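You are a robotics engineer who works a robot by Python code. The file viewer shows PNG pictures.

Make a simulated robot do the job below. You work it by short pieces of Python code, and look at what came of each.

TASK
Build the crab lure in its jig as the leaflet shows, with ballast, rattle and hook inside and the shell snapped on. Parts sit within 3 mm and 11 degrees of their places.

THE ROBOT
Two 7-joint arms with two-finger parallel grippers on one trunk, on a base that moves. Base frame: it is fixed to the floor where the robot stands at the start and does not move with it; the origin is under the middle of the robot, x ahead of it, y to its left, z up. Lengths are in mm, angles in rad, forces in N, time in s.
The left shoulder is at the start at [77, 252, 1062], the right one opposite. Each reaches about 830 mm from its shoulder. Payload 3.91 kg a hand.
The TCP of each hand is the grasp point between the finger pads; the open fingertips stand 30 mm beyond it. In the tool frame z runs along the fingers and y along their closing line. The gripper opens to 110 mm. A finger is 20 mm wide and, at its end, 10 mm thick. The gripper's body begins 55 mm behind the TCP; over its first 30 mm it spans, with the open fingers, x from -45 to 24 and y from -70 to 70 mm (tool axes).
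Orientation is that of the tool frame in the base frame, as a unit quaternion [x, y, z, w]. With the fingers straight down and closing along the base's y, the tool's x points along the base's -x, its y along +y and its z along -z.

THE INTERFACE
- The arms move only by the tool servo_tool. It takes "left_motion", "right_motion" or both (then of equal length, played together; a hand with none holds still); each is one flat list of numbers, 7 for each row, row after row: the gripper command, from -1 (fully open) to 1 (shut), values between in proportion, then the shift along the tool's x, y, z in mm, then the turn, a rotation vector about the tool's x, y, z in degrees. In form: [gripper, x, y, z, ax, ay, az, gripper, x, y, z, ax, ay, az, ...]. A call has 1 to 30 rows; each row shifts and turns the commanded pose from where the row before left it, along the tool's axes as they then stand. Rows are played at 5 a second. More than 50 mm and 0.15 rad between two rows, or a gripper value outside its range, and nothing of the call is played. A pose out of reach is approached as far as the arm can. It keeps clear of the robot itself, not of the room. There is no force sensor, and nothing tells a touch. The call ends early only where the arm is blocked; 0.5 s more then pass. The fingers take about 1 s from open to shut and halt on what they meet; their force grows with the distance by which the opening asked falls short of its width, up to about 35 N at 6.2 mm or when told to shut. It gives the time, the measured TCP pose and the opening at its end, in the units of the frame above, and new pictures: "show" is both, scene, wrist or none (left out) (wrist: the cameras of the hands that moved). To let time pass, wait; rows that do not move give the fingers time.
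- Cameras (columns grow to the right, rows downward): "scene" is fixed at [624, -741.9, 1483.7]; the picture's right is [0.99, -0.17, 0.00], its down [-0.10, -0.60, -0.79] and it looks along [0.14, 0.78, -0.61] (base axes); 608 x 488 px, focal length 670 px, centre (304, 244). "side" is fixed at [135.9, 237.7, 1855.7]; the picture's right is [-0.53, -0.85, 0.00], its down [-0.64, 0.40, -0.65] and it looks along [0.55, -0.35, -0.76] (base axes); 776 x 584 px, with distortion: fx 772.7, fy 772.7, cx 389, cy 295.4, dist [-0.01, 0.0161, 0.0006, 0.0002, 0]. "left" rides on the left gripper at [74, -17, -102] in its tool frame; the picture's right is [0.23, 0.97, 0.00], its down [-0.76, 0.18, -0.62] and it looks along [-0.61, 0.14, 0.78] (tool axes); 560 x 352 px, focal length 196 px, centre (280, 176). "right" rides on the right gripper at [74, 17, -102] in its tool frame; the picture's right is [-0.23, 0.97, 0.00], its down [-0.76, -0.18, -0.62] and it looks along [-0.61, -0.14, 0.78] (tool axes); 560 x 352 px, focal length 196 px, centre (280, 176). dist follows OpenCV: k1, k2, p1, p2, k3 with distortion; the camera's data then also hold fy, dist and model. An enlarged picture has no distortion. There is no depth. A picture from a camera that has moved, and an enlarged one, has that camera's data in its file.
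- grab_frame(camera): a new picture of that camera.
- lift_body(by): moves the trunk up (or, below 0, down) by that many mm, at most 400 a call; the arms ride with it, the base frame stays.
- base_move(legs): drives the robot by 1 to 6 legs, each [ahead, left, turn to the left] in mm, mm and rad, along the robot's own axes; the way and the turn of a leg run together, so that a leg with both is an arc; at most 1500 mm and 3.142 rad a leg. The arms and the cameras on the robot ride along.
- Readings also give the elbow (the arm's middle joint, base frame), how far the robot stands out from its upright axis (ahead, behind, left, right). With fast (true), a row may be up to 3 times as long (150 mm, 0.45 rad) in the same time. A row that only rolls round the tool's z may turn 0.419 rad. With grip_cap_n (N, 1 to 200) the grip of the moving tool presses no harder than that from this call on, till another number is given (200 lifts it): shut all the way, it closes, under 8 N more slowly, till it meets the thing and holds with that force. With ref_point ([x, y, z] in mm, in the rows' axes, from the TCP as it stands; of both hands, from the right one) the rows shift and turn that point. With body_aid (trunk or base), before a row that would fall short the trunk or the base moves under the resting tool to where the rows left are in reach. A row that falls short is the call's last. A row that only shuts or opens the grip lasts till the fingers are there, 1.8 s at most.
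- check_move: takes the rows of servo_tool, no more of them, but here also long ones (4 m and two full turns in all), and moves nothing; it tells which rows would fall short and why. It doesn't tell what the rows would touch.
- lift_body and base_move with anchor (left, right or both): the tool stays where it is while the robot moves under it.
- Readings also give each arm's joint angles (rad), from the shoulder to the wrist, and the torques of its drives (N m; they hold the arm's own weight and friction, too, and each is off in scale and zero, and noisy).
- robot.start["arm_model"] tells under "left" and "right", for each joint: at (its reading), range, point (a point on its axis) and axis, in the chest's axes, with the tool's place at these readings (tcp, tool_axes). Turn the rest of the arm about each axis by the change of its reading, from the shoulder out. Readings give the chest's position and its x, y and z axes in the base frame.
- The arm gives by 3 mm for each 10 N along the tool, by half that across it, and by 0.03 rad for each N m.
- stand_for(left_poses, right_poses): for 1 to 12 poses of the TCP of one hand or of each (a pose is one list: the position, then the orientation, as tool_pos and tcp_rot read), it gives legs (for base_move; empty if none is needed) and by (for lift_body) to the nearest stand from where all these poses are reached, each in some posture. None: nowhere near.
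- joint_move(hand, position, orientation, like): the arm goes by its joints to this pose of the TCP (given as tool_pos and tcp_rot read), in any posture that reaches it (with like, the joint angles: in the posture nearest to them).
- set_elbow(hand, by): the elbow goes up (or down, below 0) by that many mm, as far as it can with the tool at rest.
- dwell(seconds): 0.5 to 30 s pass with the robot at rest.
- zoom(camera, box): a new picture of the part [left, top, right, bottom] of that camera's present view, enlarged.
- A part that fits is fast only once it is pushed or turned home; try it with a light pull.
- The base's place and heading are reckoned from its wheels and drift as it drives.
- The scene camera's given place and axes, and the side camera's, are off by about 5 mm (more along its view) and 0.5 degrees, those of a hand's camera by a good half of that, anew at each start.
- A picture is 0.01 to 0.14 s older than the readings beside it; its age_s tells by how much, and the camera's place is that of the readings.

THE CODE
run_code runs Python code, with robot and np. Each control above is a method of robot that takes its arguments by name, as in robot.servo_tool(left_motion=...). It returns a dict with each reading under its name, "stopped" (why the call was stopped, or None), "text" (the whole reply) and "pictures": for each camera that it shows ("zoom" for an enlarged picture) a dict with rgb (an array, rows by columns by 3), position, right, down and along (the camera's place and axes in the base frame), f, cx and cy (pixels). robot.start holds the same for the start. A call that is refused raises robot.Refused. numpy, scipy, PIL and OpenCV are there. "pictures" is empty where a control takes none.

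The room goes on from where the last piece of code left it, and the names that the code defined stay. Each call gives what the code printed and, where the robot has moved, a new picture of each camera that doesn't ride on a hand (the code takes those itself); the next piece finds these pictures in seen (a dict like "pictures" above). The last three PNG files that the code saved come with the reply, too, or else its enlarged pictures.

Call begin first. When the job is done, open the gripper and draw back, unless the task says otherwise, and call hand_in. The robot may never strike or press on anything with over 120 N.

Request:
begin()

```text
The code runs in /workdir/runs/start0.
t: 0.0
left_tool_pos: [550.7, 198.0, 1065.0]
left_tcp_rot: [0.0, 1.0, 0.0, 0.0]
left_gripper_width: 110.0
left_joint angles: [2.3, 0.569, -1.229, 1.478, -1.459, 2.011, -2.182]
left_joint torques: [16.71, -0.97, 5.83, -1.26, -0.17, 0.18, 0.14]
left_elbow: [369.1, 406.3, 1121.1]
right_tool_pos: [343.5, -124.2, 1053.5]
right_tcp_rot: [0.0, 1.0, 0.0, 0.001]
right_gripper_width: 109.9
right_joint angles: [2.21, 0.524, -1.0, 2.194, -1.131, 2.011, -1.353]
right_joint torques: [13.86, -0.35, 5.98, -2.34, 0.05, 0.02, 0.07]
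right_elbow: [374.5, -394.4, 1101.6]
trunk travel left (down, up): [-325.0, 189.0]
robot x, y, heading: [-3.4, 2.0, -0.001]
stands out: [602.0, 311.0, 485.0, 471.0]
chest position: [60.7, 0.3, 1073.1]
chest axes: [[0.8457, 0.0, -0.5337], [0.0, 1.0, 0.0], [0.5337, 0.0, 0.8457]]
at 0 s; pictures: scene, side
```

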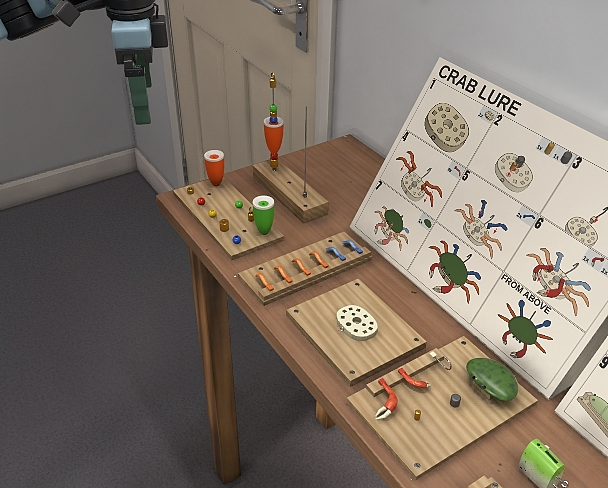

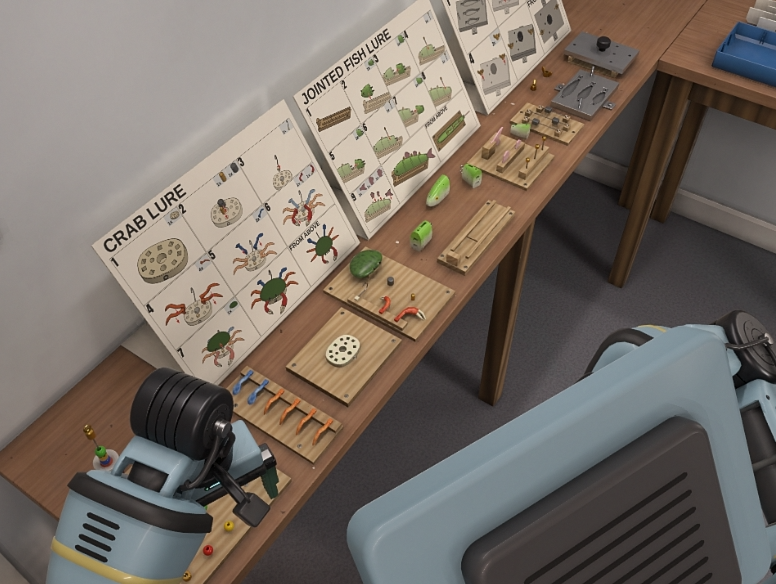

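```python
from PIL import Image
import os
print(os.getcwd())
def sv(p,name):
    Image.fromarray(p['rgb']).save(name)
r=robot.zoom(camera='side',box=[85,95,365,395]); sv(r['pictures']['zoom'],'a.png'); print(r['text'])
r=robot.zoom(camera='scene',box=[345,50,608,400]); sv(r['pictures']['zoom'],'b.png')
r=robot.zoom(camera='scene',box=[220,220,550,488]); sv(r['pictures']['zoom'],'c.png')
print(robot.start.keys()); print(robot.start['arm_model'])
```

```text
/workdir/runs/start0
1.94 times; it has an f, cx and cy of its own
dict_keys(['stopped', 'text', 't', 'left_tool_pos', 'left_tcp_rot', 'left_gripper_width', 'left_joint angles', 'left_joint torques', 'left_elbow', 'right_tool_pos', 'right_tcp_rot', 'right_gripper_width', 'right_joint angles', 'right_joint torques', 'right_elbow', 'trunk travel left (down, up)', 'robot x, y, heading', 'stands out', 'chest position', 'chest axes', 'pictures', 'arm_model'])
{'left': {'at': [2.29982, 0.56828, -1.22924, 1.47847, -1.45927, 2.00992, -2.18149], 'range': [[-1.15192, 2.96706], [-0.40143, 2.56563], [-2.56563, 2.56563], [0.03491, 2.51327], [-2.86234, 2.86234], [-2.00713, 2.00713], [-3.00197, 3.00197]], 'point': [[20.0, 182.0, 0.0], [20.0, 252.0, 0.0], [82.8, 305.7, 56.1], [233.8, 407.3, 204.5], [273.1, 352.7, 282.2], [317.5, 197.9, 415.3], [346.8, 197.9, 368.7]], 'axis': [[0.0, -1.0, 0.0], [-0.6661, 0.0, 0.7458], [-0.6286, -0.5382, -0.5614], [0.7621, -0.2822, -0.5827], [-0.2125, 0.7411, -0.6369], [0.6926, 0.574, 0.4369], [-0.5336, 0.0001, 0.8457]], 'slides': [False, False, False, False, False, False, False], 'tcp': [418.9, 197.9, 254.6], 'tool_axes': [[-0.8457, -0.0007, -0.5336], [-0.0005, 1.0, -0.0005], [0.5336, -0.0001, -0.8457]]}, 'right': {'at': [2.20994, 0.5243, -1.0006, 2.19336, -1.1308, 2.00992, -1.35333], 'range': [[-1.15192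, 2.96706], [-0.40143, 2.56563], [-2.56563, 2.56563], [0.03491, 2.51327], [-2.86234, 2.86234], [-2.00713, 2.00713], [-3.00197, 3.00197]], 'point': [[20.0, -182.0, 0.0], [20.0, -252.0, 0.0], [89.4, -302.0, 51.6], [251.7, -396.7, 192.4], [230.4, -309.3, 242.0], [148.5, -124.7, 295.3], [177.9, -124.7, 248.8]], 'axis': [[0.0, -1.0, 0.0], [0.5966, 0.0, -0.8026], [0.6948, -0.5006, 0.5164], [-0.719, -0.4673, 0.5144], [-0.392, 0.8839, 0.2551], [-0.8255, -0.2156, -0.5216], [0.5342, -0.0002, -0.8453]], 'slides': [False, False, False, False, False, False, False], 'tcp': [250.0, -124.7, 134.7], 'tool_axes': [[-0.8453, 0.0001, -0.5342], [0.0002, 1.0, -0.0001], [0.5342, -0.0002, -0.8453]]}}
at 0 s; pictures: a.png, b.png, c.png
```

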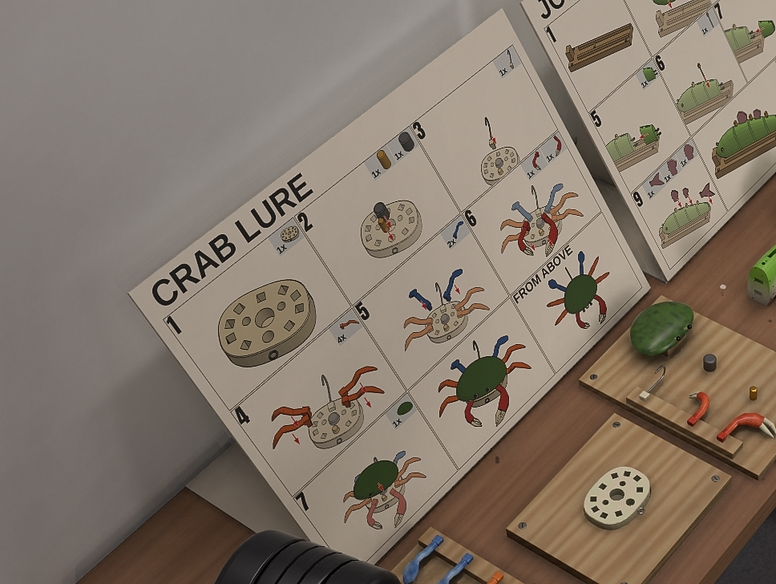

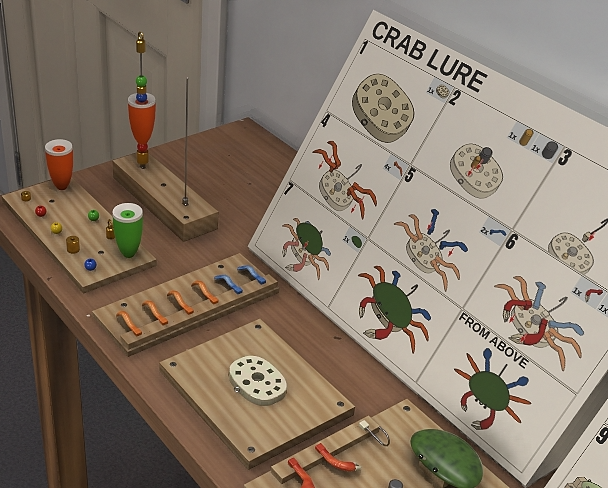

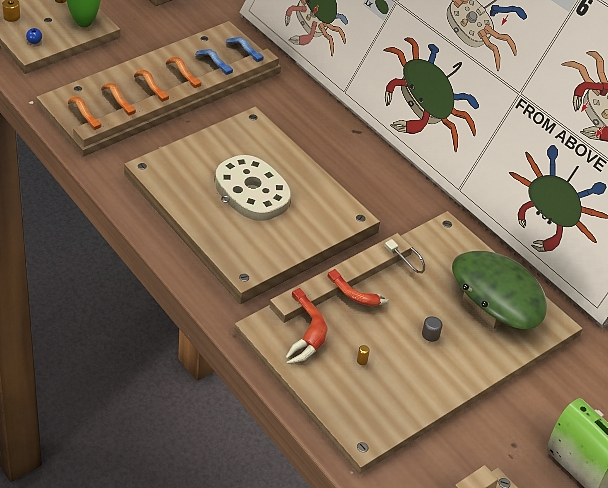

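```python
def Z(cam,box,name=None):
    r=robot.zoom(camera=cam,box=[float(b) for b in box]); p=r['pictures']['zoom']
    if name: sv(p,name)
    return p
Z('side',[150,170,270,290],'a.png')
Z('side',[230,140,350,270],'b.png')
Z('side',[150,230,310,375],'c.png')
```

```text
at 0 s; pictures: a.png, b.png, c.png
```

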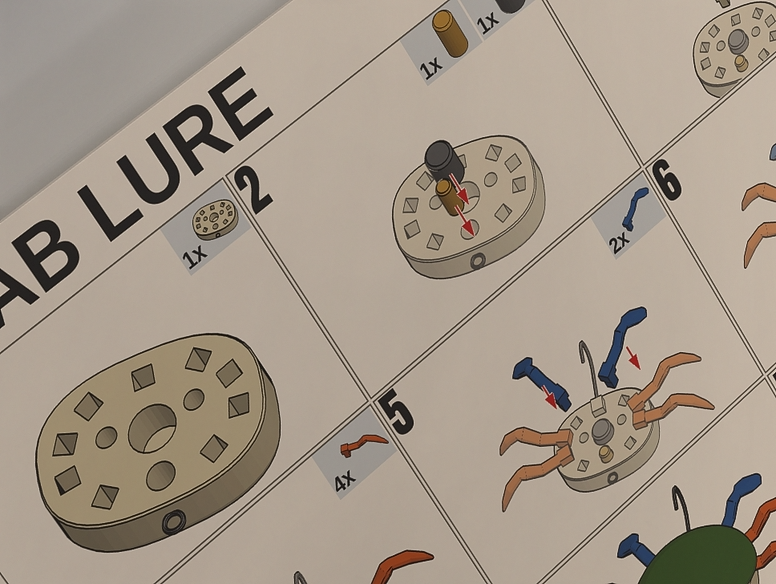

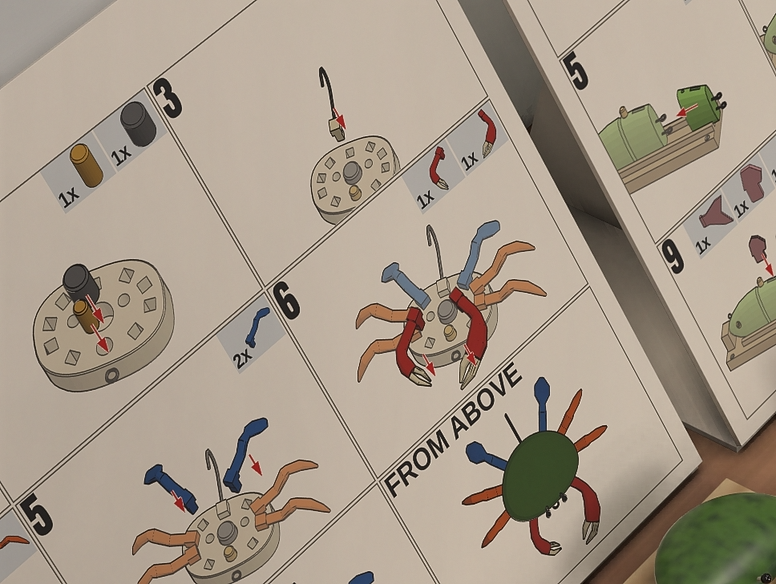

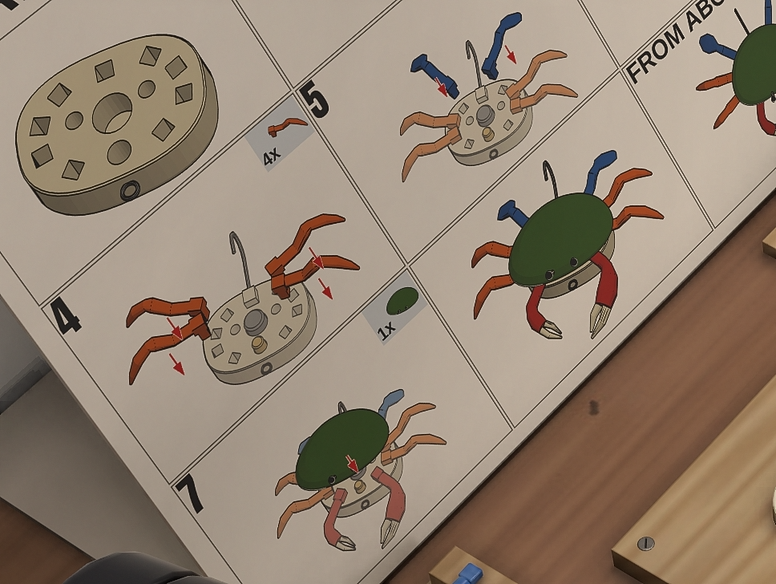

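```python
Z('scene',[415,90,575,215],'a.png')
Z('scene',[390,140,530,260],'b.png')
Z('scene',[490,235,608,365],'c.png')
```

```text
at 0 s; pictures: a.png, b.png, c.png
```

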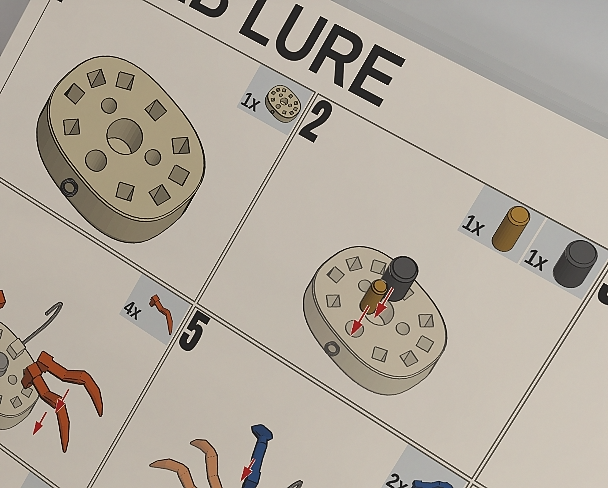

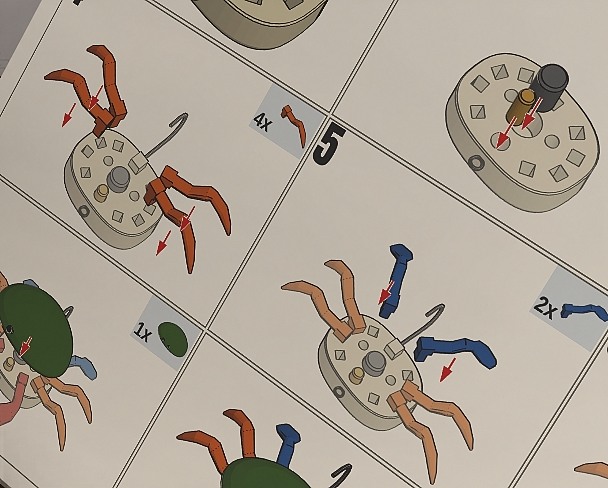

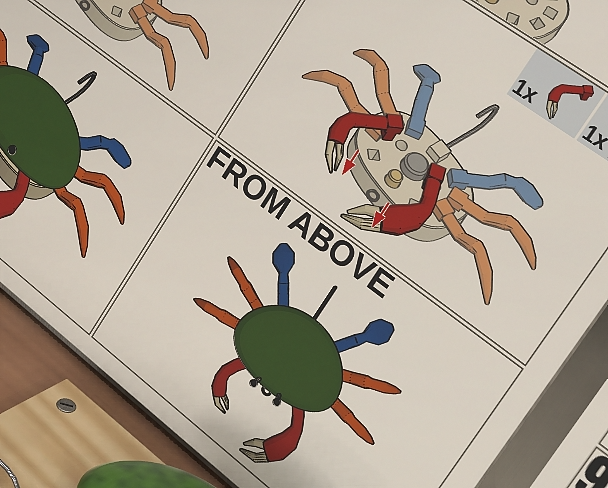

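```python
Z('scene',[310,285,410,365],'a.png')
Z('scene',[355,340,480,440],'b.png')
Z('scene',[235,220,375,320],'c.png')
```

```text
at 0 s; pictures: a.png, b.png, c.png
```

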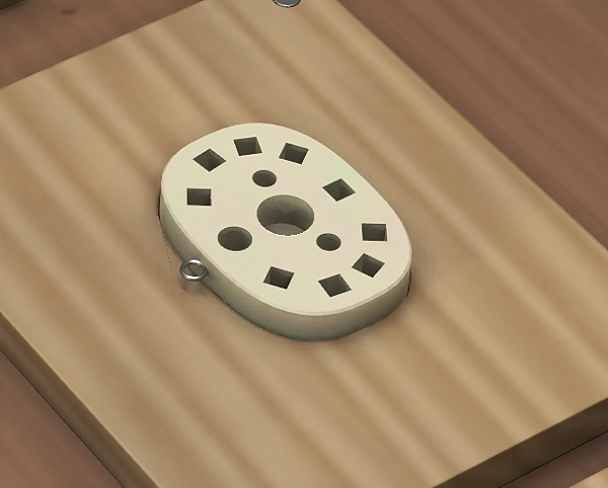

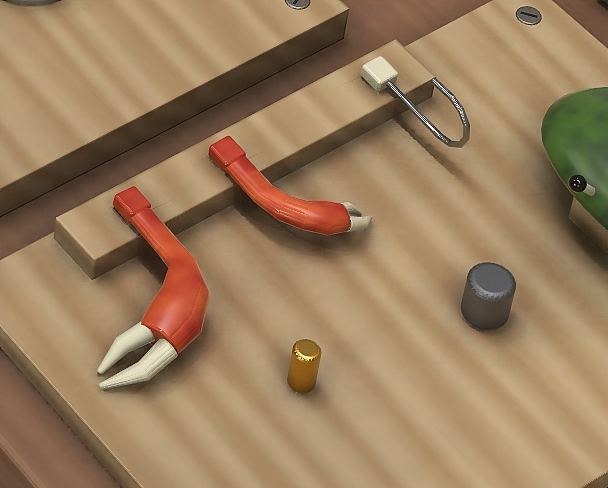

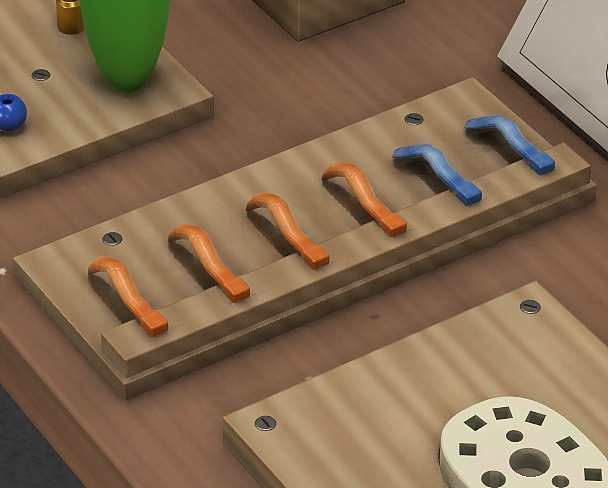

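```python
Z('side',[280,300,410,400],'a.png')
Z('side',[320,240,460,345],'b.png')
Z('side',[220,360,350,465],'c.png')
for k,v in robot.start['pictures'].items(): print(k,{a:b for a,b in v.items() if a!='rgb'})
```

```text
scene {'position': array([ 624. , -741.9, 1483.7]), 'right': array([ 0.9851, -0.1721,  0.    ]), 'down': array([-0.105 , -0.6011, -0.7922]), 'along': array([ 0.1363,  0.7804, -0.6102]), 'f': 670.4, 'cx': 304.0, 'cy': 244.0, 'age_s': 0.094}
right {'position': array([ 269.1, -108.6, 1155.7]), 'right': array([2.278e-01, 9.737e-01, 7.000e-04]), 'down': array([ 0.7603, -0.1783,  0.6248]), 'along': array([ 0.6084, -0.1418, -0.7808]), 'f': 196.2, 'cx': 280.0, 'cy': 176.0, 'age_s': 0.09}
left {'position': array([ 475.7,  180.3, 1167.7]), 'right': array([-2.278e-01,  9.737e-01, -8.000e-04]), 'down': array([0.762 , 0.1788, 0.6224]), 'along': array([ 0.6062,  0.1412, -0.7827]), 'f': 196.2, 'cx': 280.0, 'cy': 176.0, 'age_s': 0.115}
side {'position': array([ 135.9,  237.7, 1855.7]), 'right': array([-0.5325, -0.8465,  0.    ]), 'down': array([-0.6418,  0.4037, -0.652 ]), 'along': array([ 0.5519, -0.3472, -0.7582]), 'f': 772.7, 'cx': 389.0, 'cy': 295.4, 'fy': 772.7, 'dist': array([-0.01  ,  0.0161,  0.0006,  0.0002,  0.    ]), 'model': 'radial', 'age_s': 0.09}
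at 0 s; pictures: a.png, b.png, c.png
```

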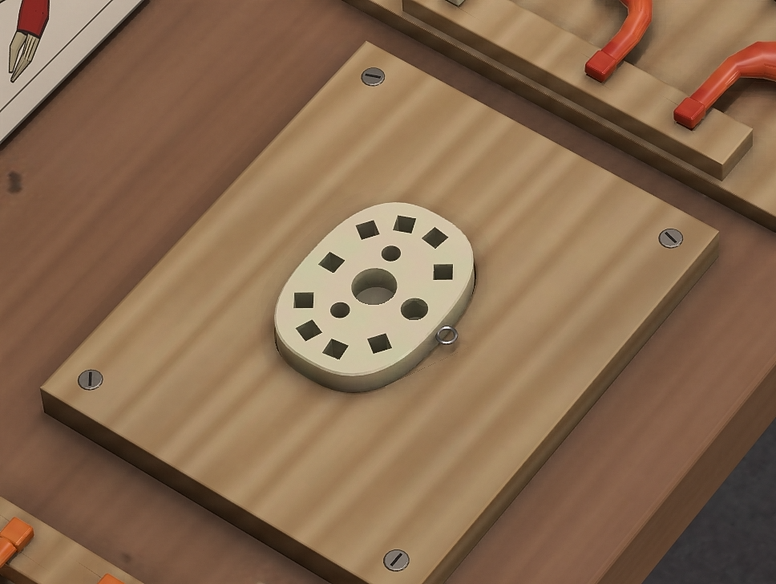

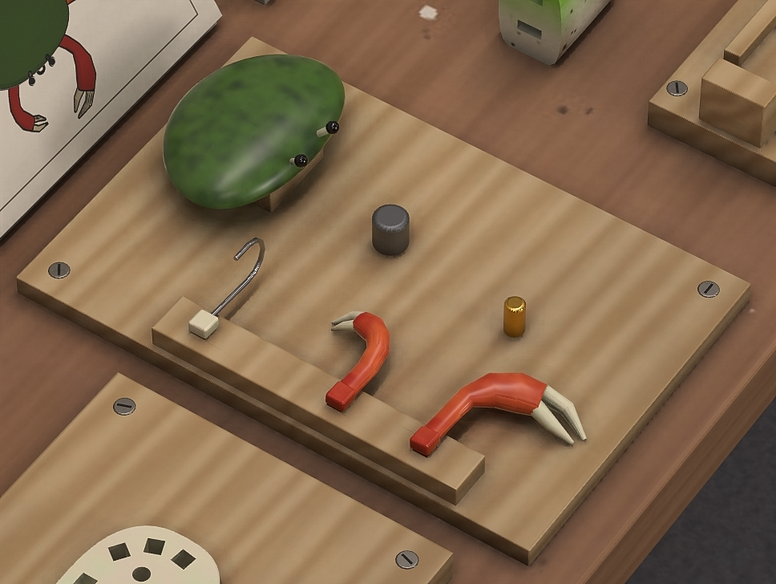

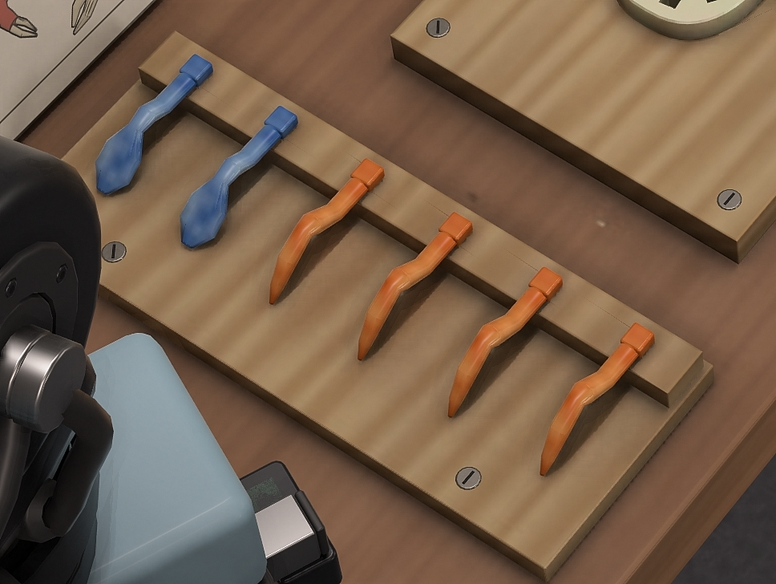

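```python
import cv2
from scipy.spatial.transform import Rotation as Rot
np.set_printoptions(precision=2,suppress=True,linewidth=150)
def ray(p,u,v):
    d=np.array(p['along'])+np.array(p['right'])*(u-p['cx'])/p['f']+np.array(p['down'])*(v-p['cy'])/p.get('fy',p['f'])
    return np.array(p['position'],float),d/np.linalg.norm(d)
def proj(p,X):
    X=np.asarray(X,float)-p['position']
    M=np.linalg.inv(np.array([p['right'],p['down'],p['along']]).T)
    c=X@M.T
    return np.stack([p['cx']+p['f']*c[...,0]/c[...,2],p['cy']+p.get('fy',p['f'])*c[...,1]/c[...,2]],-1)
def tri(*rs):
    A=np.zeros((3,3));b=np.zeros(3)
    for o,d in rs:
        M=np.eye(3)-np.outer(d,d);A+=M;b+=M@o
    X=np.linalg.solve(A,b)
    return X,[round(float(np.linalg.norm(np.cross(X-o,d))),2) for o,d in rs]
def onz(p,u,v,z):
    o,d=ray(p,u,v);return o+d*(z-o[2])/d[2]
sA=Z('scene',[310,285,410,365]);sB=Z('scene',[355,340,480,440]);sC=Z('scene',[235,220,375,320])
dA=Z('side',[280,300,410,400]);dB=Z('side',[320,240,460,345]);dC=Z('side',[220,360,350,465])
print({a:b for a,b in sA.items() if a!='rgb'},sA['rgb'].shape)
pts={'center':(sA,286,215,dA,374,286),'rattleH':(sA,235,238,dA,414,309),'pinL':(sA,264,178,dA,340,310),'pinR':(sA,328,242,dA,391,253),
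'hookH':(sA,339,189,dA,331,262),'L1':(sA,199,197,dA,380,343),'L2':(sA,209,159,dA,335,349),'L3':(sA,247,146,dA,308,331),'L4':(sA,293,154,dA,303,300),
'R1':(sA,279,277,dA,443,272),'R2':(sA,334,285,dA,434,237),'R3':(sA,368,265,dA,405,224),'R4':(sA,374,232,dA,368,229),
'big':(sB,131,199,dB,425,436),'small':(sB,226,149,dB,340,392),'hook':(sB,379,69,dB,203,320),'ballast':(sB,491,277,dB,391,215),'rattle':(sB,306,349,dB,515,303),
'o1':(sC,153,319,dC,638,336),'o2':(sC,236,285,dC,546,279),'o3':(sC,315,252,dC,457,225),'o4':(sC,393,220,dC,368,171),'b1':(sC,468,190,dC,281,118),'b2':(sC,542,160,dC,197,66),
'screwC':(sC,112,239,dC,468,478),'screwJ':(sC,265,423,dC,729,200),'screwJ2':(sC,530,306,dC,438,27)}
P0={}
for k,(a,u,v,b,u2,v2) in pts.items():
    X,e=tri(ray(a,u,v),ray(b,u2,v2));P0[k]=X;print(k,X,e)
```

```text
{'position': array([ 624. , -741.9, 1483.7]), 'right': array([ 0.99, -0.17,  0.  ]), 'down': array([-0.1 , -0.6 , -0.79]), 'along': array([ 0.14,  0.78, -0.61]), 'f': 4075.9, 'cx': -36.5, 'cy': -248.5, 'age_s': 0.094} (488, 608, 3)
center [ 812.08 -100.77  843.09] [3.07, 3.07]
rattleH [ 799.1  -106.16  843.3 ] [3.09, 3.09]
pinL [809.81 -88.53 843.36] [3.0, 3.0]
pinR [ 819.45 -110.59  843.01] [3.19, 3.19]
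hookH [825.8  -94.7  843.12] [3.01, 3.01]
L1 [793.91 -92.25 843.58] [3.05, 3.05]
L2 [798.75 -80.66 843.71] [2.97, 2.97]
L3 [808.38 -77.48 843.27] [2.95, 2.95]
L4 [818.34 -81.59 843.09] [3.11, 3.11]
R1 [ 806.   -119.57  843.09] [3.1, 3.1]
R2 [ 817.71 -123.72  842.95] [3.39, 3.39]
R3 [ 826.4  -119.1   842.89] [3.11, 3.11]
R4 [ 830.3  -109.32  843.01] [3.13, 3.13]
big [ 818.27 -209.88  842.86] [3.83, 3.83]
small [ 847.14 -197.32  842.27] [3.81, 3.81]
hook [ 895.35 -176.72  841.51] [3.54, 3.54]
ballast [ 900.3  -249.28  842.35] [3.88, 3.88]
rattle [ 848.32 -262.55  842.29] [4.11, 4.11]
o1 [703.68 -16.58 846.31] [2.93, 2.93]
o2 [733.32  -4.04 846.05] [2.73, 2.73]
o3 [762.34   8.52 845.79] [2.46, 2.46]
o4 [791.92  21.26 845.35] [2.31, 2.31]
b1 [821.37  33.86 844.72] [2.39, 2.39]
b2 [850.87  46.24 844.35] [2.13, 2.13]
screwC [696.34  40.81 834.65] [2.66, 2.66]
screwJ [733.84 -62.32 836.89] [3.1, 3.1]
screwJ2 [831.26 -20.62 836.25] [2.64, 2.64]
at 0 s; pictures: 020_zoom.png, 021_zoom.png, 022_zoom.png
```

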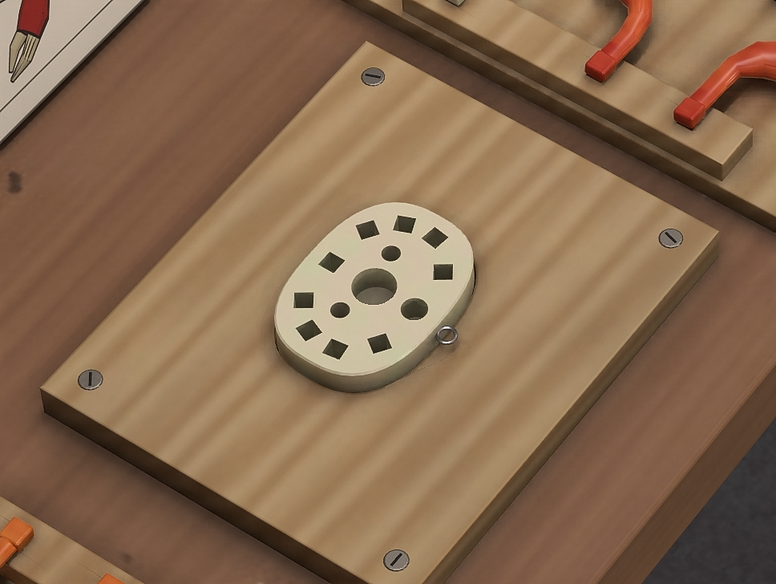

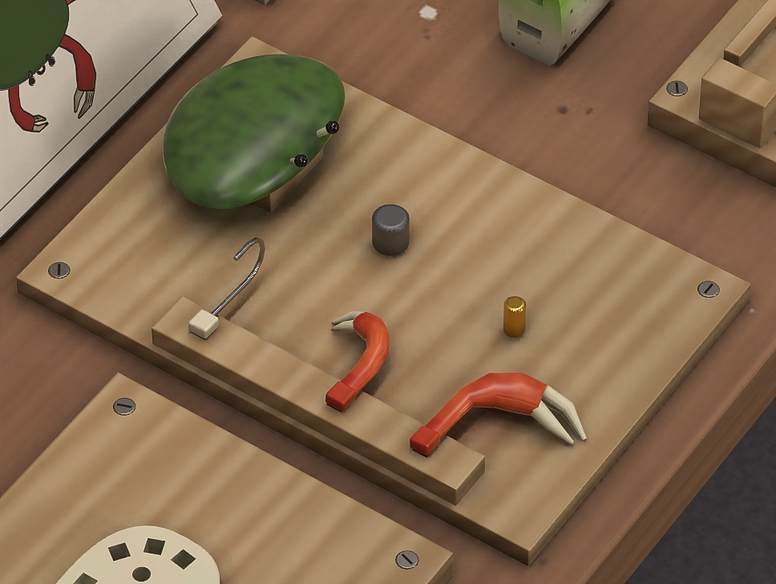

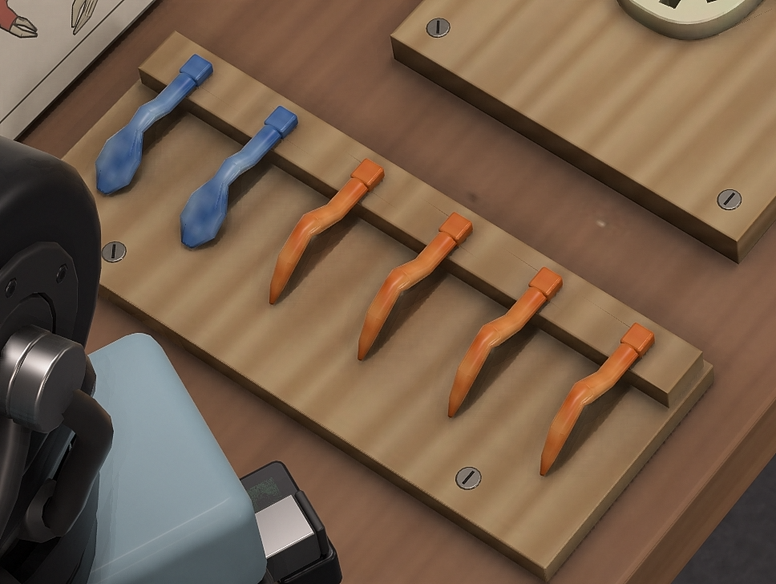

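```python
S=Z('scene',[0,0,608,488]);D=Z('side',[0,0,776,584])
th=np.radians(23.2);U=np.array([np.cos(th),np.sin(th),0]);V=np.array([-np.sin(th),np.cos(th),0]);W=np.array([0,0,1.])
C0=P0['center'].copy()
def uv(X): X=np.asarray(X)-C0; return np.array([X@U,X@V,X@W])
for k in P0: print(k,uv(P0[k]))
X,e=tri(ray(S,440,58),ray(D,92,245));print('leaf top left',X,e,uv(X))
X,e=tri(ray(S,549,396),ray(D,359,241));print('leaf bottom right',X,e,uv(X))
print('leaf bl',uv(onz(S,351,229,824)))
print('table edge',uv(onz(S,157,196,824)),uv(onz(S,392,487,824)))
print('lure',uv(tri(ray(S,273,75),ray(D,88,429))[0]))
Z('scene',[80,0,200,130],'a.png')
sv(robot.start['pictures']['right'],'b.png');sv(robot.start['pictures']['left'],'c.png')
```

```text
center [0. 0. 0.]
rattleH [-14.06   0.15   0.21]
pinL [ 2.74 12.14  0.27]
pinR [  2.9  -11.93  -0.08]
hookH [15.    0.17  0.03]
L1 [-13.34  14.98   0.49]
L2 [-4.33 23.73  0.62]
L3 [ 5.77 22.86  0.18]
L4 [13.31 15.16  0.01]
R1 [-12.99 -14.89   0.  ]
R2 [ -3.87 -23.31  -0.14]
R3 [  5.94 -22.49  -0.2 ]
R4 [ 13.38 -15.04  -0.08]
big [ -37.3  -102.73   -0.23]
small [  -5.81 -102.56   -0.82]
hook [  46.62 -102.62   -1.58]
ballast [  22.58 -171.26   -0.74]
rattle [ -30.42 -162.98   -0.8 ]
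o1 [-66.47 120.09   3.22]
o2 [-34.29 119.93   2.96]
o3 [ -2.66 120.04   2.7 ]
o4 [ 29.55 120.09   2.26]
b1 [ 61.58 120.08   1.63]
b2 [ 93.57 119.84   1.26]
screwC [-50.61 175.72  -8.43]
screwJ [-56.77  66.16  -6.2 ]
screwJ2 [49.21 66.1  -6.84]
leaf top left [ 995.62  186.65 1086.12] [0.27, 0.27] [281.93 191.87 243.03]
leaf bottom right [1021.65 -256.43  827.86] [4.64, 4.64] [ 131.3  -225.63  -15.23]
leaf bl [130.06 193.79 -19.09]
table edge [-100.16  462.14  -19.09] [-115.31 -216.26  -19.09]
lure [ 97.24 381.75 189.38]
at 0 s; pictures: a.png, b.png, c.png
```

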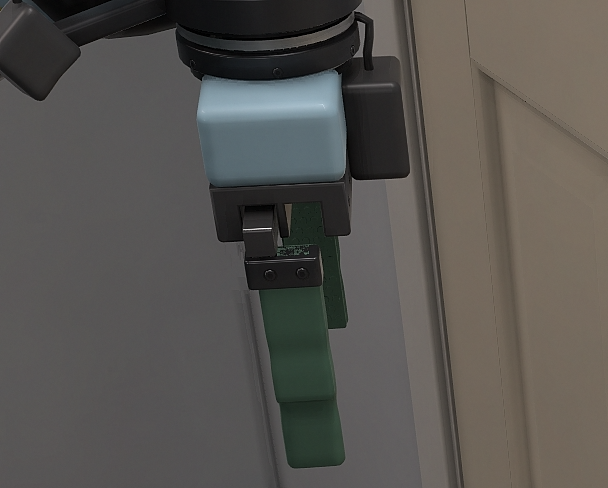

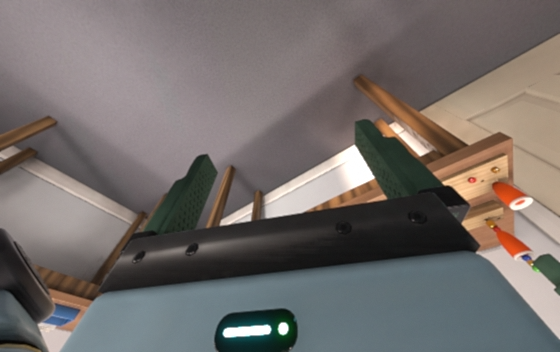

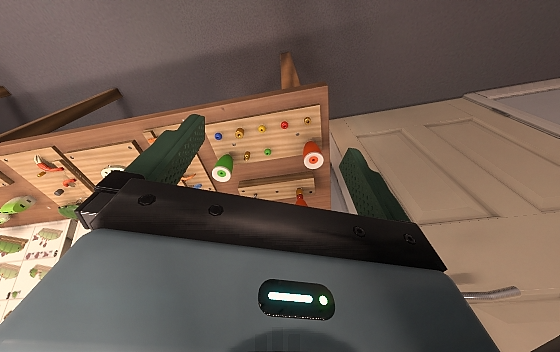

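```python
for nm,X in [('leg1',onz(S,230,478,0)),('leg2',onz(S,326,424,0)),('leg3',onz(D,492,402,0)),('leg4',onz(D,622,283,0))]: print(nm,X,uv(X))
R0=np.diag([-1.,1,-1])
def Ryaw(deg): return Rot.from_euler('z',deg,degrees=True).as_matrix()@R0
def quat(R): return Rot.from_matrix(R).as_quat().tolist()
def fromuv(u,v,z): return C0+u*U+v*V+z*W
poses=[list(fromuv(*p))+quat(Ryaw(23.2+y)) for p,y in [((0,0,30),0),((94,120,30),90),((-66,120,30),90),((22,-171,30),0),((90,-170,40),0),((0,0,30),-100),((0,0,120),150)]]
r=robot.stand_for(left_poses=poses);print(r['text'])
r=robot.stand_for(right_poses=poses);print(r['text'])
Z('right',[150,100,400,260],'a.png');Z('left',[150,90,400,250],'b.png')
```

```text
leg1 [608.8  244.63   0.  ] [ -50.78  397.55 -843.09]
leg2 [877.21 363.99   0.  ] [ 242.95  401.52 -843.09]
leg3 [ 993.37 -647.05    0.  ] [ -48.57 -573.53 -843.09]
leg4 [ 1131.81 -1275.09     0.  ] [ -168.74 -1205.31  -843.09]
legs: [[375.0, -375.0, 0.0]]
by: 0.0
legs: [[375.0, 0.0, 0.0]]
by: 0.0
at 0 s; pictures: scene, side, a.png, b.png
```

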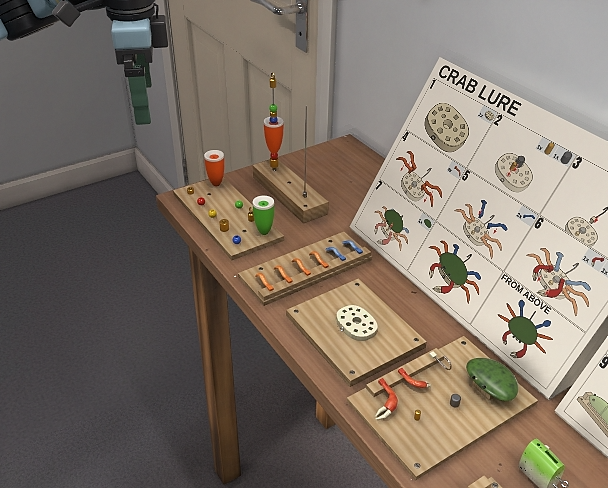

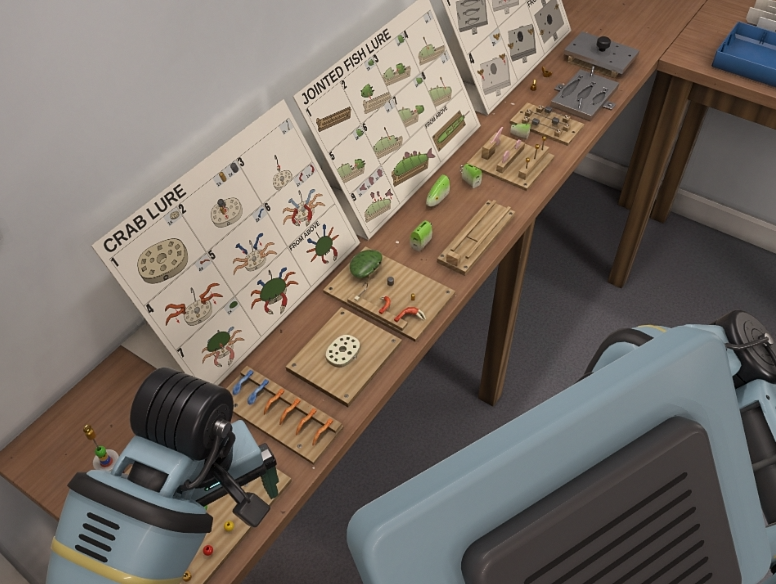

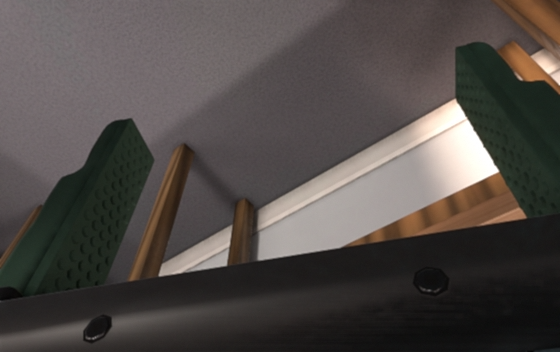

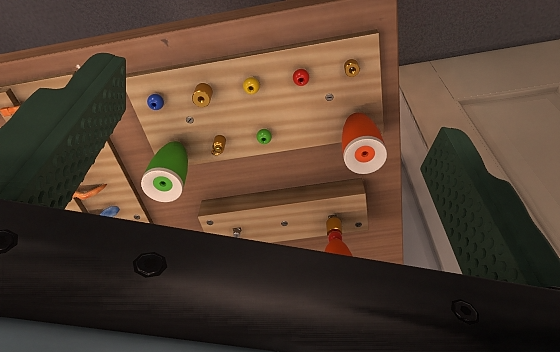

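```python
r=robot.lift_body(by=100);print(r['text'])
tgt=fromuv(-520,-150,0)[:2];print(tgt)
x,y,h=r['robot x, y, heading']
d=tgt-np.array([x,y]); c,s=np.cos(h),np.sin(h)
print(d)
r=robot.base_move(legs=[[float(c*d[0]+s*d[1])-100,float(-s*d[0]+c*d[1])-43,0.0],[0,0,float(th-h)]]);print(r['text'])
```

```text
t: 1.8
left_tool_pos: [549.8, 198.0, 1161.9]
left_tcp_rot: [0.0, 1.0, 0.0, -0.001]
left_gripper_width: 110.0
left_joint angles: [2.154, 0.529, -1.23, 1.382, -1.501, 2.009, -2.248]
left_joint torques: [17.44, -1.25, 6.0, -0.96, -0.06, 0.27, 0.23]
left_elbow: [352.3, 396.3, 1219.3]
right_tool_pos: [343.8, -125.5, 1151.9]
right_tcp_rot: [0.0, 1.0, 0.0, 0.0]
right_gripper_width: 109.9
right_joint angles: [2.07, 0.534, -1.031, 2.136, -1.173, 2.011, -1.429]
right_joint torques: [14.35, -0.72, 6.66, -2.27, 0.16, 0.11, 0.13]
right_elbow: [356.8, -400.1, 1201.8]
trunk travel left (down, up): [-425.0, 89.0]
robot x, y, heading: [-3.3, 2.0, -0.001]
stands out: [603.0, 280.0, 473.0, 473.0]
chest position: [39.7, -0.4, 1170.9]
chest axes: [[0.9124, 0.0, -0.4093], [0.0, 1.0, 0.0], [0.4093, 0.0, 0.9124]]
[ 393.22 -443.49]
[ 396.52 -445.49]
t: 7.9
left_tool_pos: [732.2, -101.0, 1164.4]
left_tcp_rot: [-0.204, 0.979, -0.001, 0.0]
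left_gripper_width: 110.0
left_joint angles: [2.155, 0.529, -1.23, 1.382, -1.501, 2.009, -2.248]
left_joint torques: [17.87, -1.17, 5.67, -1.2, -0.27, 0.22, 0.13]
left_elbow: [472.1, 3.1, 1222.8]
right_tool_pos: [671.1, -478.5, 1154.1]
right_tcp_rot: [-0.204, 0.979, 0.0, 0.0]
right_gripper_width: 109.9
right_joint angles: [2.072, 0.532, -1.031, 2.136, -1.173, 2.011, -1.429]
right_joint torques: [13.71, 0.01, 6.48, -1.79, 0.02, -0.09, 0.04]
right_elbow: [790.3, -724.1, 1202.0]
trunk travel left (down, up): [-424.0, 90.0]
robot x, y, heading: [304.9, -502.8, 0.412]
stands out: [603.0, 280.0, 473.0, 473.0]
chest position: [342.2, -486.2, 1171.0]
chest axes: [[0.837, 0.3636, -0.4089], [-0.3983, 0.9173, 0.0004], [0.3752, 0.1626, 0.9126]]
at 8 s; pictures: scene, side
```

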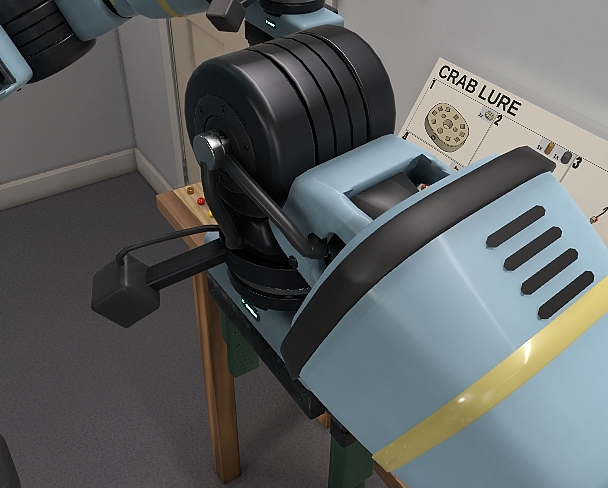

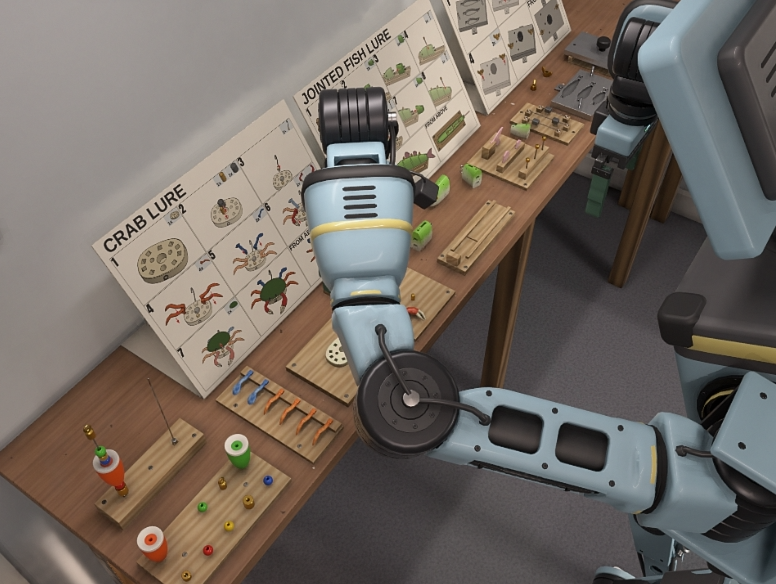

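```python
ST={}
def upd(r):
    for k,v in r.items():
        if k not in('pictures','text'): ST[k]=v
    if r.get('stopped'): print('STOPPED:',r['stopped'])
    return r
r=upd(robot.base_move(legs=[[90,10,0]]));print(r['text'])
G={'left':-1.0,'right':-1.0}
def pose(h): return np.array(ST[h+'_tool_pos'],float),Rot.from_quat(ST[h+'_tcp_rot']).as_matrix()
def mkrows(p0,Ra,p1,Rb,g,step=30.,astep=7.,n=None):
    rv=Rot.from_matrix(Ra.T@Rb).as_rotvec()
    if n is None: n=int(max(1,np.ceil(np.linalg.norm(p1-p0)/step),np.ceil(np.degrees(np.linalg.norm(rv))/astep)))
    rows=[];Rc=Ra.copy();dR=Rot.from_rotvec(rv/n).as_matrix()
    for i in range(n):
        rows.append([float(g)]+list(map(float,Rc.T@(p1-p0)/n))+list(map(float,np.degrees(rv/n))));Rc=Rc@dR
    return rows
def play(h,rows,**kw):
    for i in range(0,len(rows),30):
        r=upd(robot.servo_tool(**{h+'_motion':[x for row in rows[i:i+30] for x in row]},**kw))
        if r.get('stopped'): print(r['text']);break
    return r
def goto(h,p1,Rb=None,step=30.,astep=7.,check=False,**kw):
    p0,Ra=pose(h)
    if Rb is None: Rb=Ra
    rows=mkrows(p0,Ra,np.asarray(p1,float),Rb,G[h],step,astep)
    if check: 
        r=robot.check_move(**{h+'_motion':[x for row in rows[:30] for x in row]});print(r['text']);return r
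    return play(h,rows,**kw)
def err(h,p1,Rb):
    p,R=pose(h);return np.asarray(p1)-p,np.degrees(Rot.from_matrix(Rb@R.T).as_rotvec())
p,R=pose('right');print(uv(p))
goto('right',fromuv(-230,-470,60),Ryaw(23.2),check=True)
goto('left',fromuv(-10,0,130),Ryaw(23.2),check=True)
```

```text
t: 9.6
left_tool_pos: [811.3, -55.4, 1165.3]
left_tcp_rot: [-0.204, 0.979, -0.001, 0.001]
left_gripper_width: 110.0
left_joint angles: [2.155, 0.529, -1.23, 1.382, -1.501, 2.011, -2.248]
left_joint torques: [17.24, -0.61, 5.07, -0.32, -0.22, 0.14, 0.2]
left_elbow: [550.7, 47.6, 1222.4]
right_tool_pos: [749.7, -434.6, 1154.2]
right_tcp_rot: [-0.204, 0.979, 0.0, 0.0]
right_gripper_width: 109.9
right_joint angles: [2.07, 0.532, -1.031, 2.136, -1.173, 2.011, -1.429]
right_joint torques: [14.2, -0.15, 6.33, -1.98, 0.03, -0.04, 0.08]
right_elbow: [867.7, -678.9, 1203.5]
trunk travel left (down, up): [-424.0, 90.0]
robot x, y, heading: [386.4, -456.2, 0.413]
stands out: [602.0, 280.0, 473.0, 473.0]
chest position: [420.8, -440.6, 1172.1]
chest axes: [[0.8373, 0.3635, -0.4084], [-0.3981, 0.9173, 0.0001], [0.3746, 0.1625, 0.9128]]
[-188.85 -282.27  311.11]
every row is in reach
every row is in reach
at 10 s; pictures: scene, side
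```

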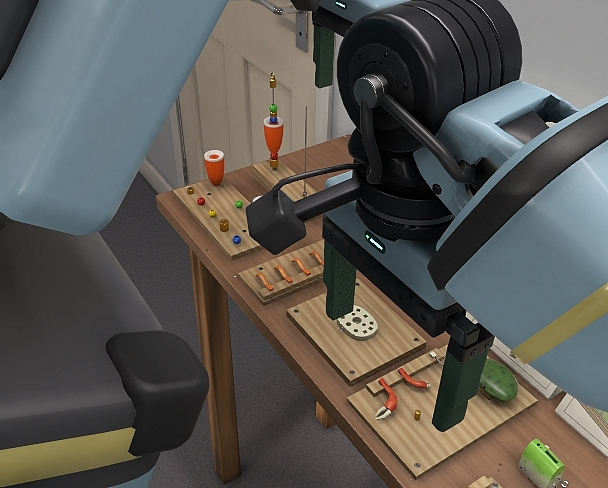

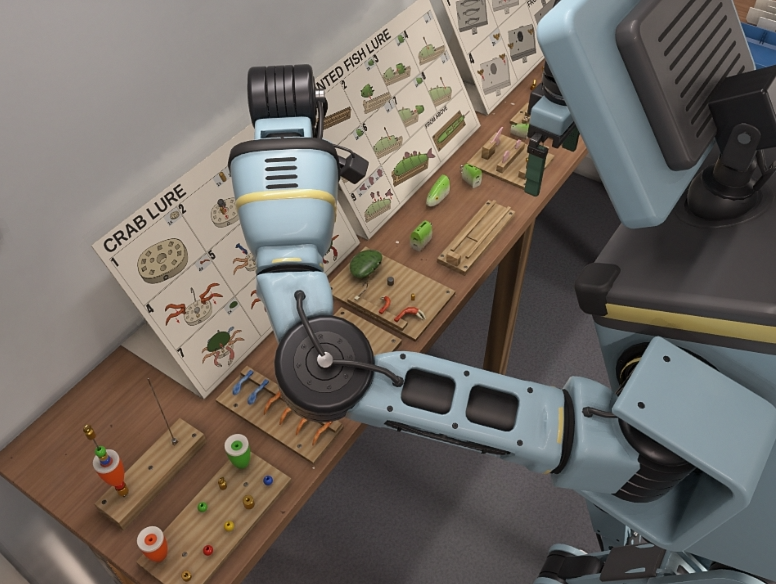

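```python
r=goto('right',fromuv(-220,-480,130),Ryaw(23.2));
r=goto('left',fromuv(10,0,110),Ryaw(23.2));print(r['text'])
print(err('left',fromuv(10,0,110),Ryaw(23.2)))
def grab(c,name=None):
    p=robot.grab_frame(camera=c)['pictures'][c]
    if name: sv(p,name)
    return p
pl=grab('left','a.png')
```

```text
t: 13.9
left_tool_pos: [821.0, -98.9, 950.8]
left_tcp_rot: [-0.2, 0.98, 0.0, -0.002]
left_gripper_width: 110.0
left_joint angles: [1.936, 0.548, -1.569, 1.564, -1.613, 1.548, -2.135]
left_joint torques: [17.67, 0.3, 6.59, -0.41, -0.27, 0.09, 0.2]
left_elbow: [551.4, 53.8, 1147.9]
right_tool_pos: [800.9, -626.9, 974.2]
right_tcp_rot: [-0.199, 0.98, 0.001, -0.001]
right_gripper_width: 109.9
right_joint angles: [1.806, 1.417, -1.388, 2.482, -1.583, 1.595, -2.072]
right_joint torques: [7.74, 1.57, 6.2, 0.5, 0.07, -0.02, 0.06]
right_elbow: [740.4, -930.0, 1159.4]
left joints allow a turn about the tool's z of: [0.873, -5.061]
trunk travel left (down, up): [-424.0, 90.0]
robot x, y, heading: [386.7, -456.1, 0.413]
stands out: [594.0, 280.0, 466.0, 643.0]
chest position: [421.0, -439.1, 1174.7]
chest axes: [[0.8388, 0.3641, -0.4048], [-0.3982, 0.9173, 0.0], [0.3714, 0.1612, 0.9144]]
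(array([0.27, 2.07, 2.29]), array([ 0.05, -0.22,  0.13]))
at 14 s; pictures: scene, side, a.png
```

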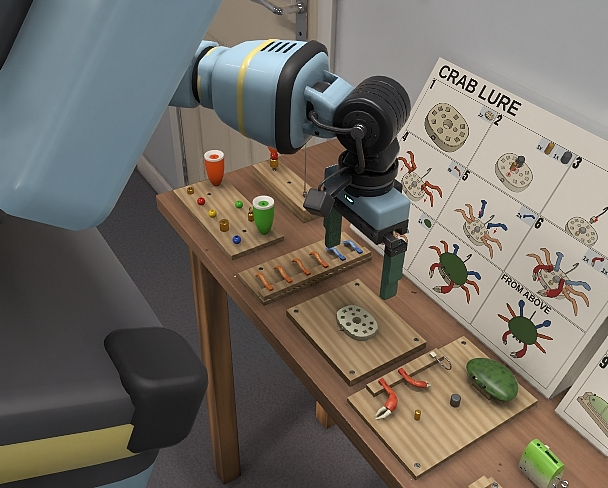

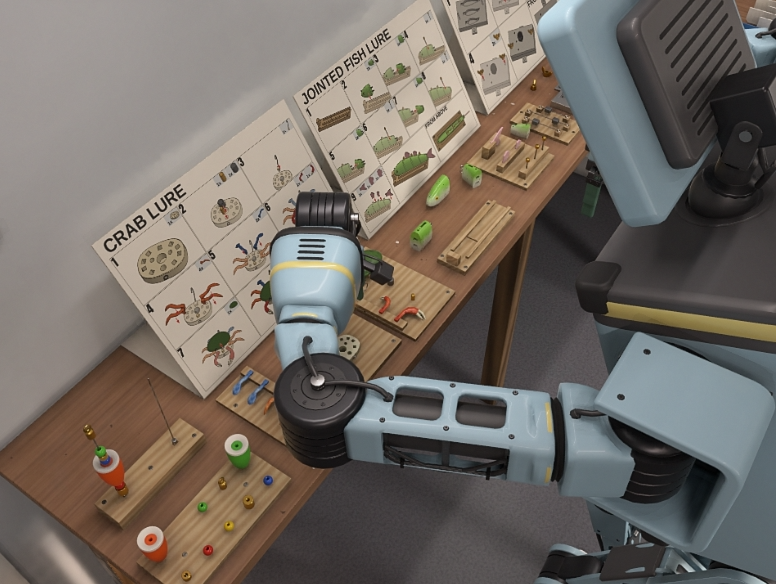

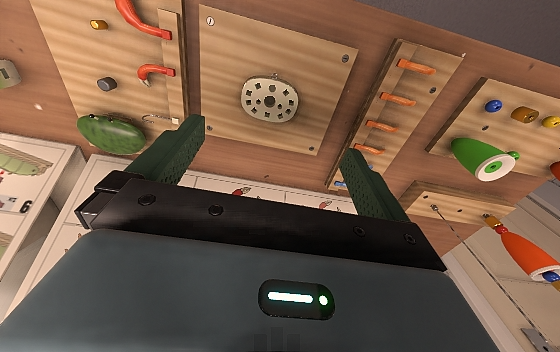

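```python
tp,tR=fromuv(10,0,110),Ryaw(23.2)
for i in range(2):
    play('left',[[G['left'],0,0,0,0,0,0]]);print('zero',err('left',tp,tR),ST['t'])
for i in range(4):
    goto('left',tp,tR);print('corr',err('left',tp,tR),ST['t'],ST['chest position'])
upd(robot.dwell(seconds=1));print(err('left',tp,tR))
p=Z('left',[225,70,318,128.5],'a.png');print({a:b for a,b in p.items() if a!='rgb'},p['rgb'].shape)
np.set_printoptions(precision=5);print(p['position'],p['right'],p['down'],p['along'],ST['left_tool_pos'],ST['left_tcp_rot']);np.set_printoptions(precision=2)
```

```text
zero (array([0.47, 1.97, 1.89]), array([-0.09, -0.14,  0.13])) 14.2
zero (array([-0.83, -0.43,  0.29]), array([-0.09, -0.14,  0.13])) 14.5
corr (array([0.57, 0.37, 1.69]), array([-0.09, -0.14,  0.13])) 15.0 [420.8, -439.2, 1174.7]
corr (array([ 0.17,  0.87, -1.71]), array([ 0.02, -0.11, -0.34])) 15.7 [420.8, -439.2, 1174.7]
corr (array([-0.63,  0.67,  0.79]), array([0.16, 0.38, 0.24])) 16.1 [420.8, -439.2, 1174.7]
corr (array([ 0.87, -2.03,  0.79]), array([ 0.14, -0.09,  0.24])) 16.6 [420.8, -439.1, 1174.7]
(array([ 0.77, -1.93,  0.79]), array([ 0.14, -0.09,  0.24]))
{'position': array([ 757.2, -141.1, 1056.9]), 'right': array([-0.59,  0.81, -0.  ]), 'down': array([0.63, 0.46, 0.62]), 'along': array([ 0.5 ,  0.37, -0.78]), 'f': 1180.5, 'cx': 331.1, 'cy': 637.8, 'age_s': 0.094} (352, 560, 3)
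[ 757.2 -141.1 1056.9] [-0.5891  0.8081 -0.0008] [0.6327 0.4618 0.6216] [ 0.5027  0.3656 -0.7833] [820.5, -94.9, 952.3] [-0.199, 0.98, -0.001, -0.001]
at 18 s; pictures: scene, side, a.png
```

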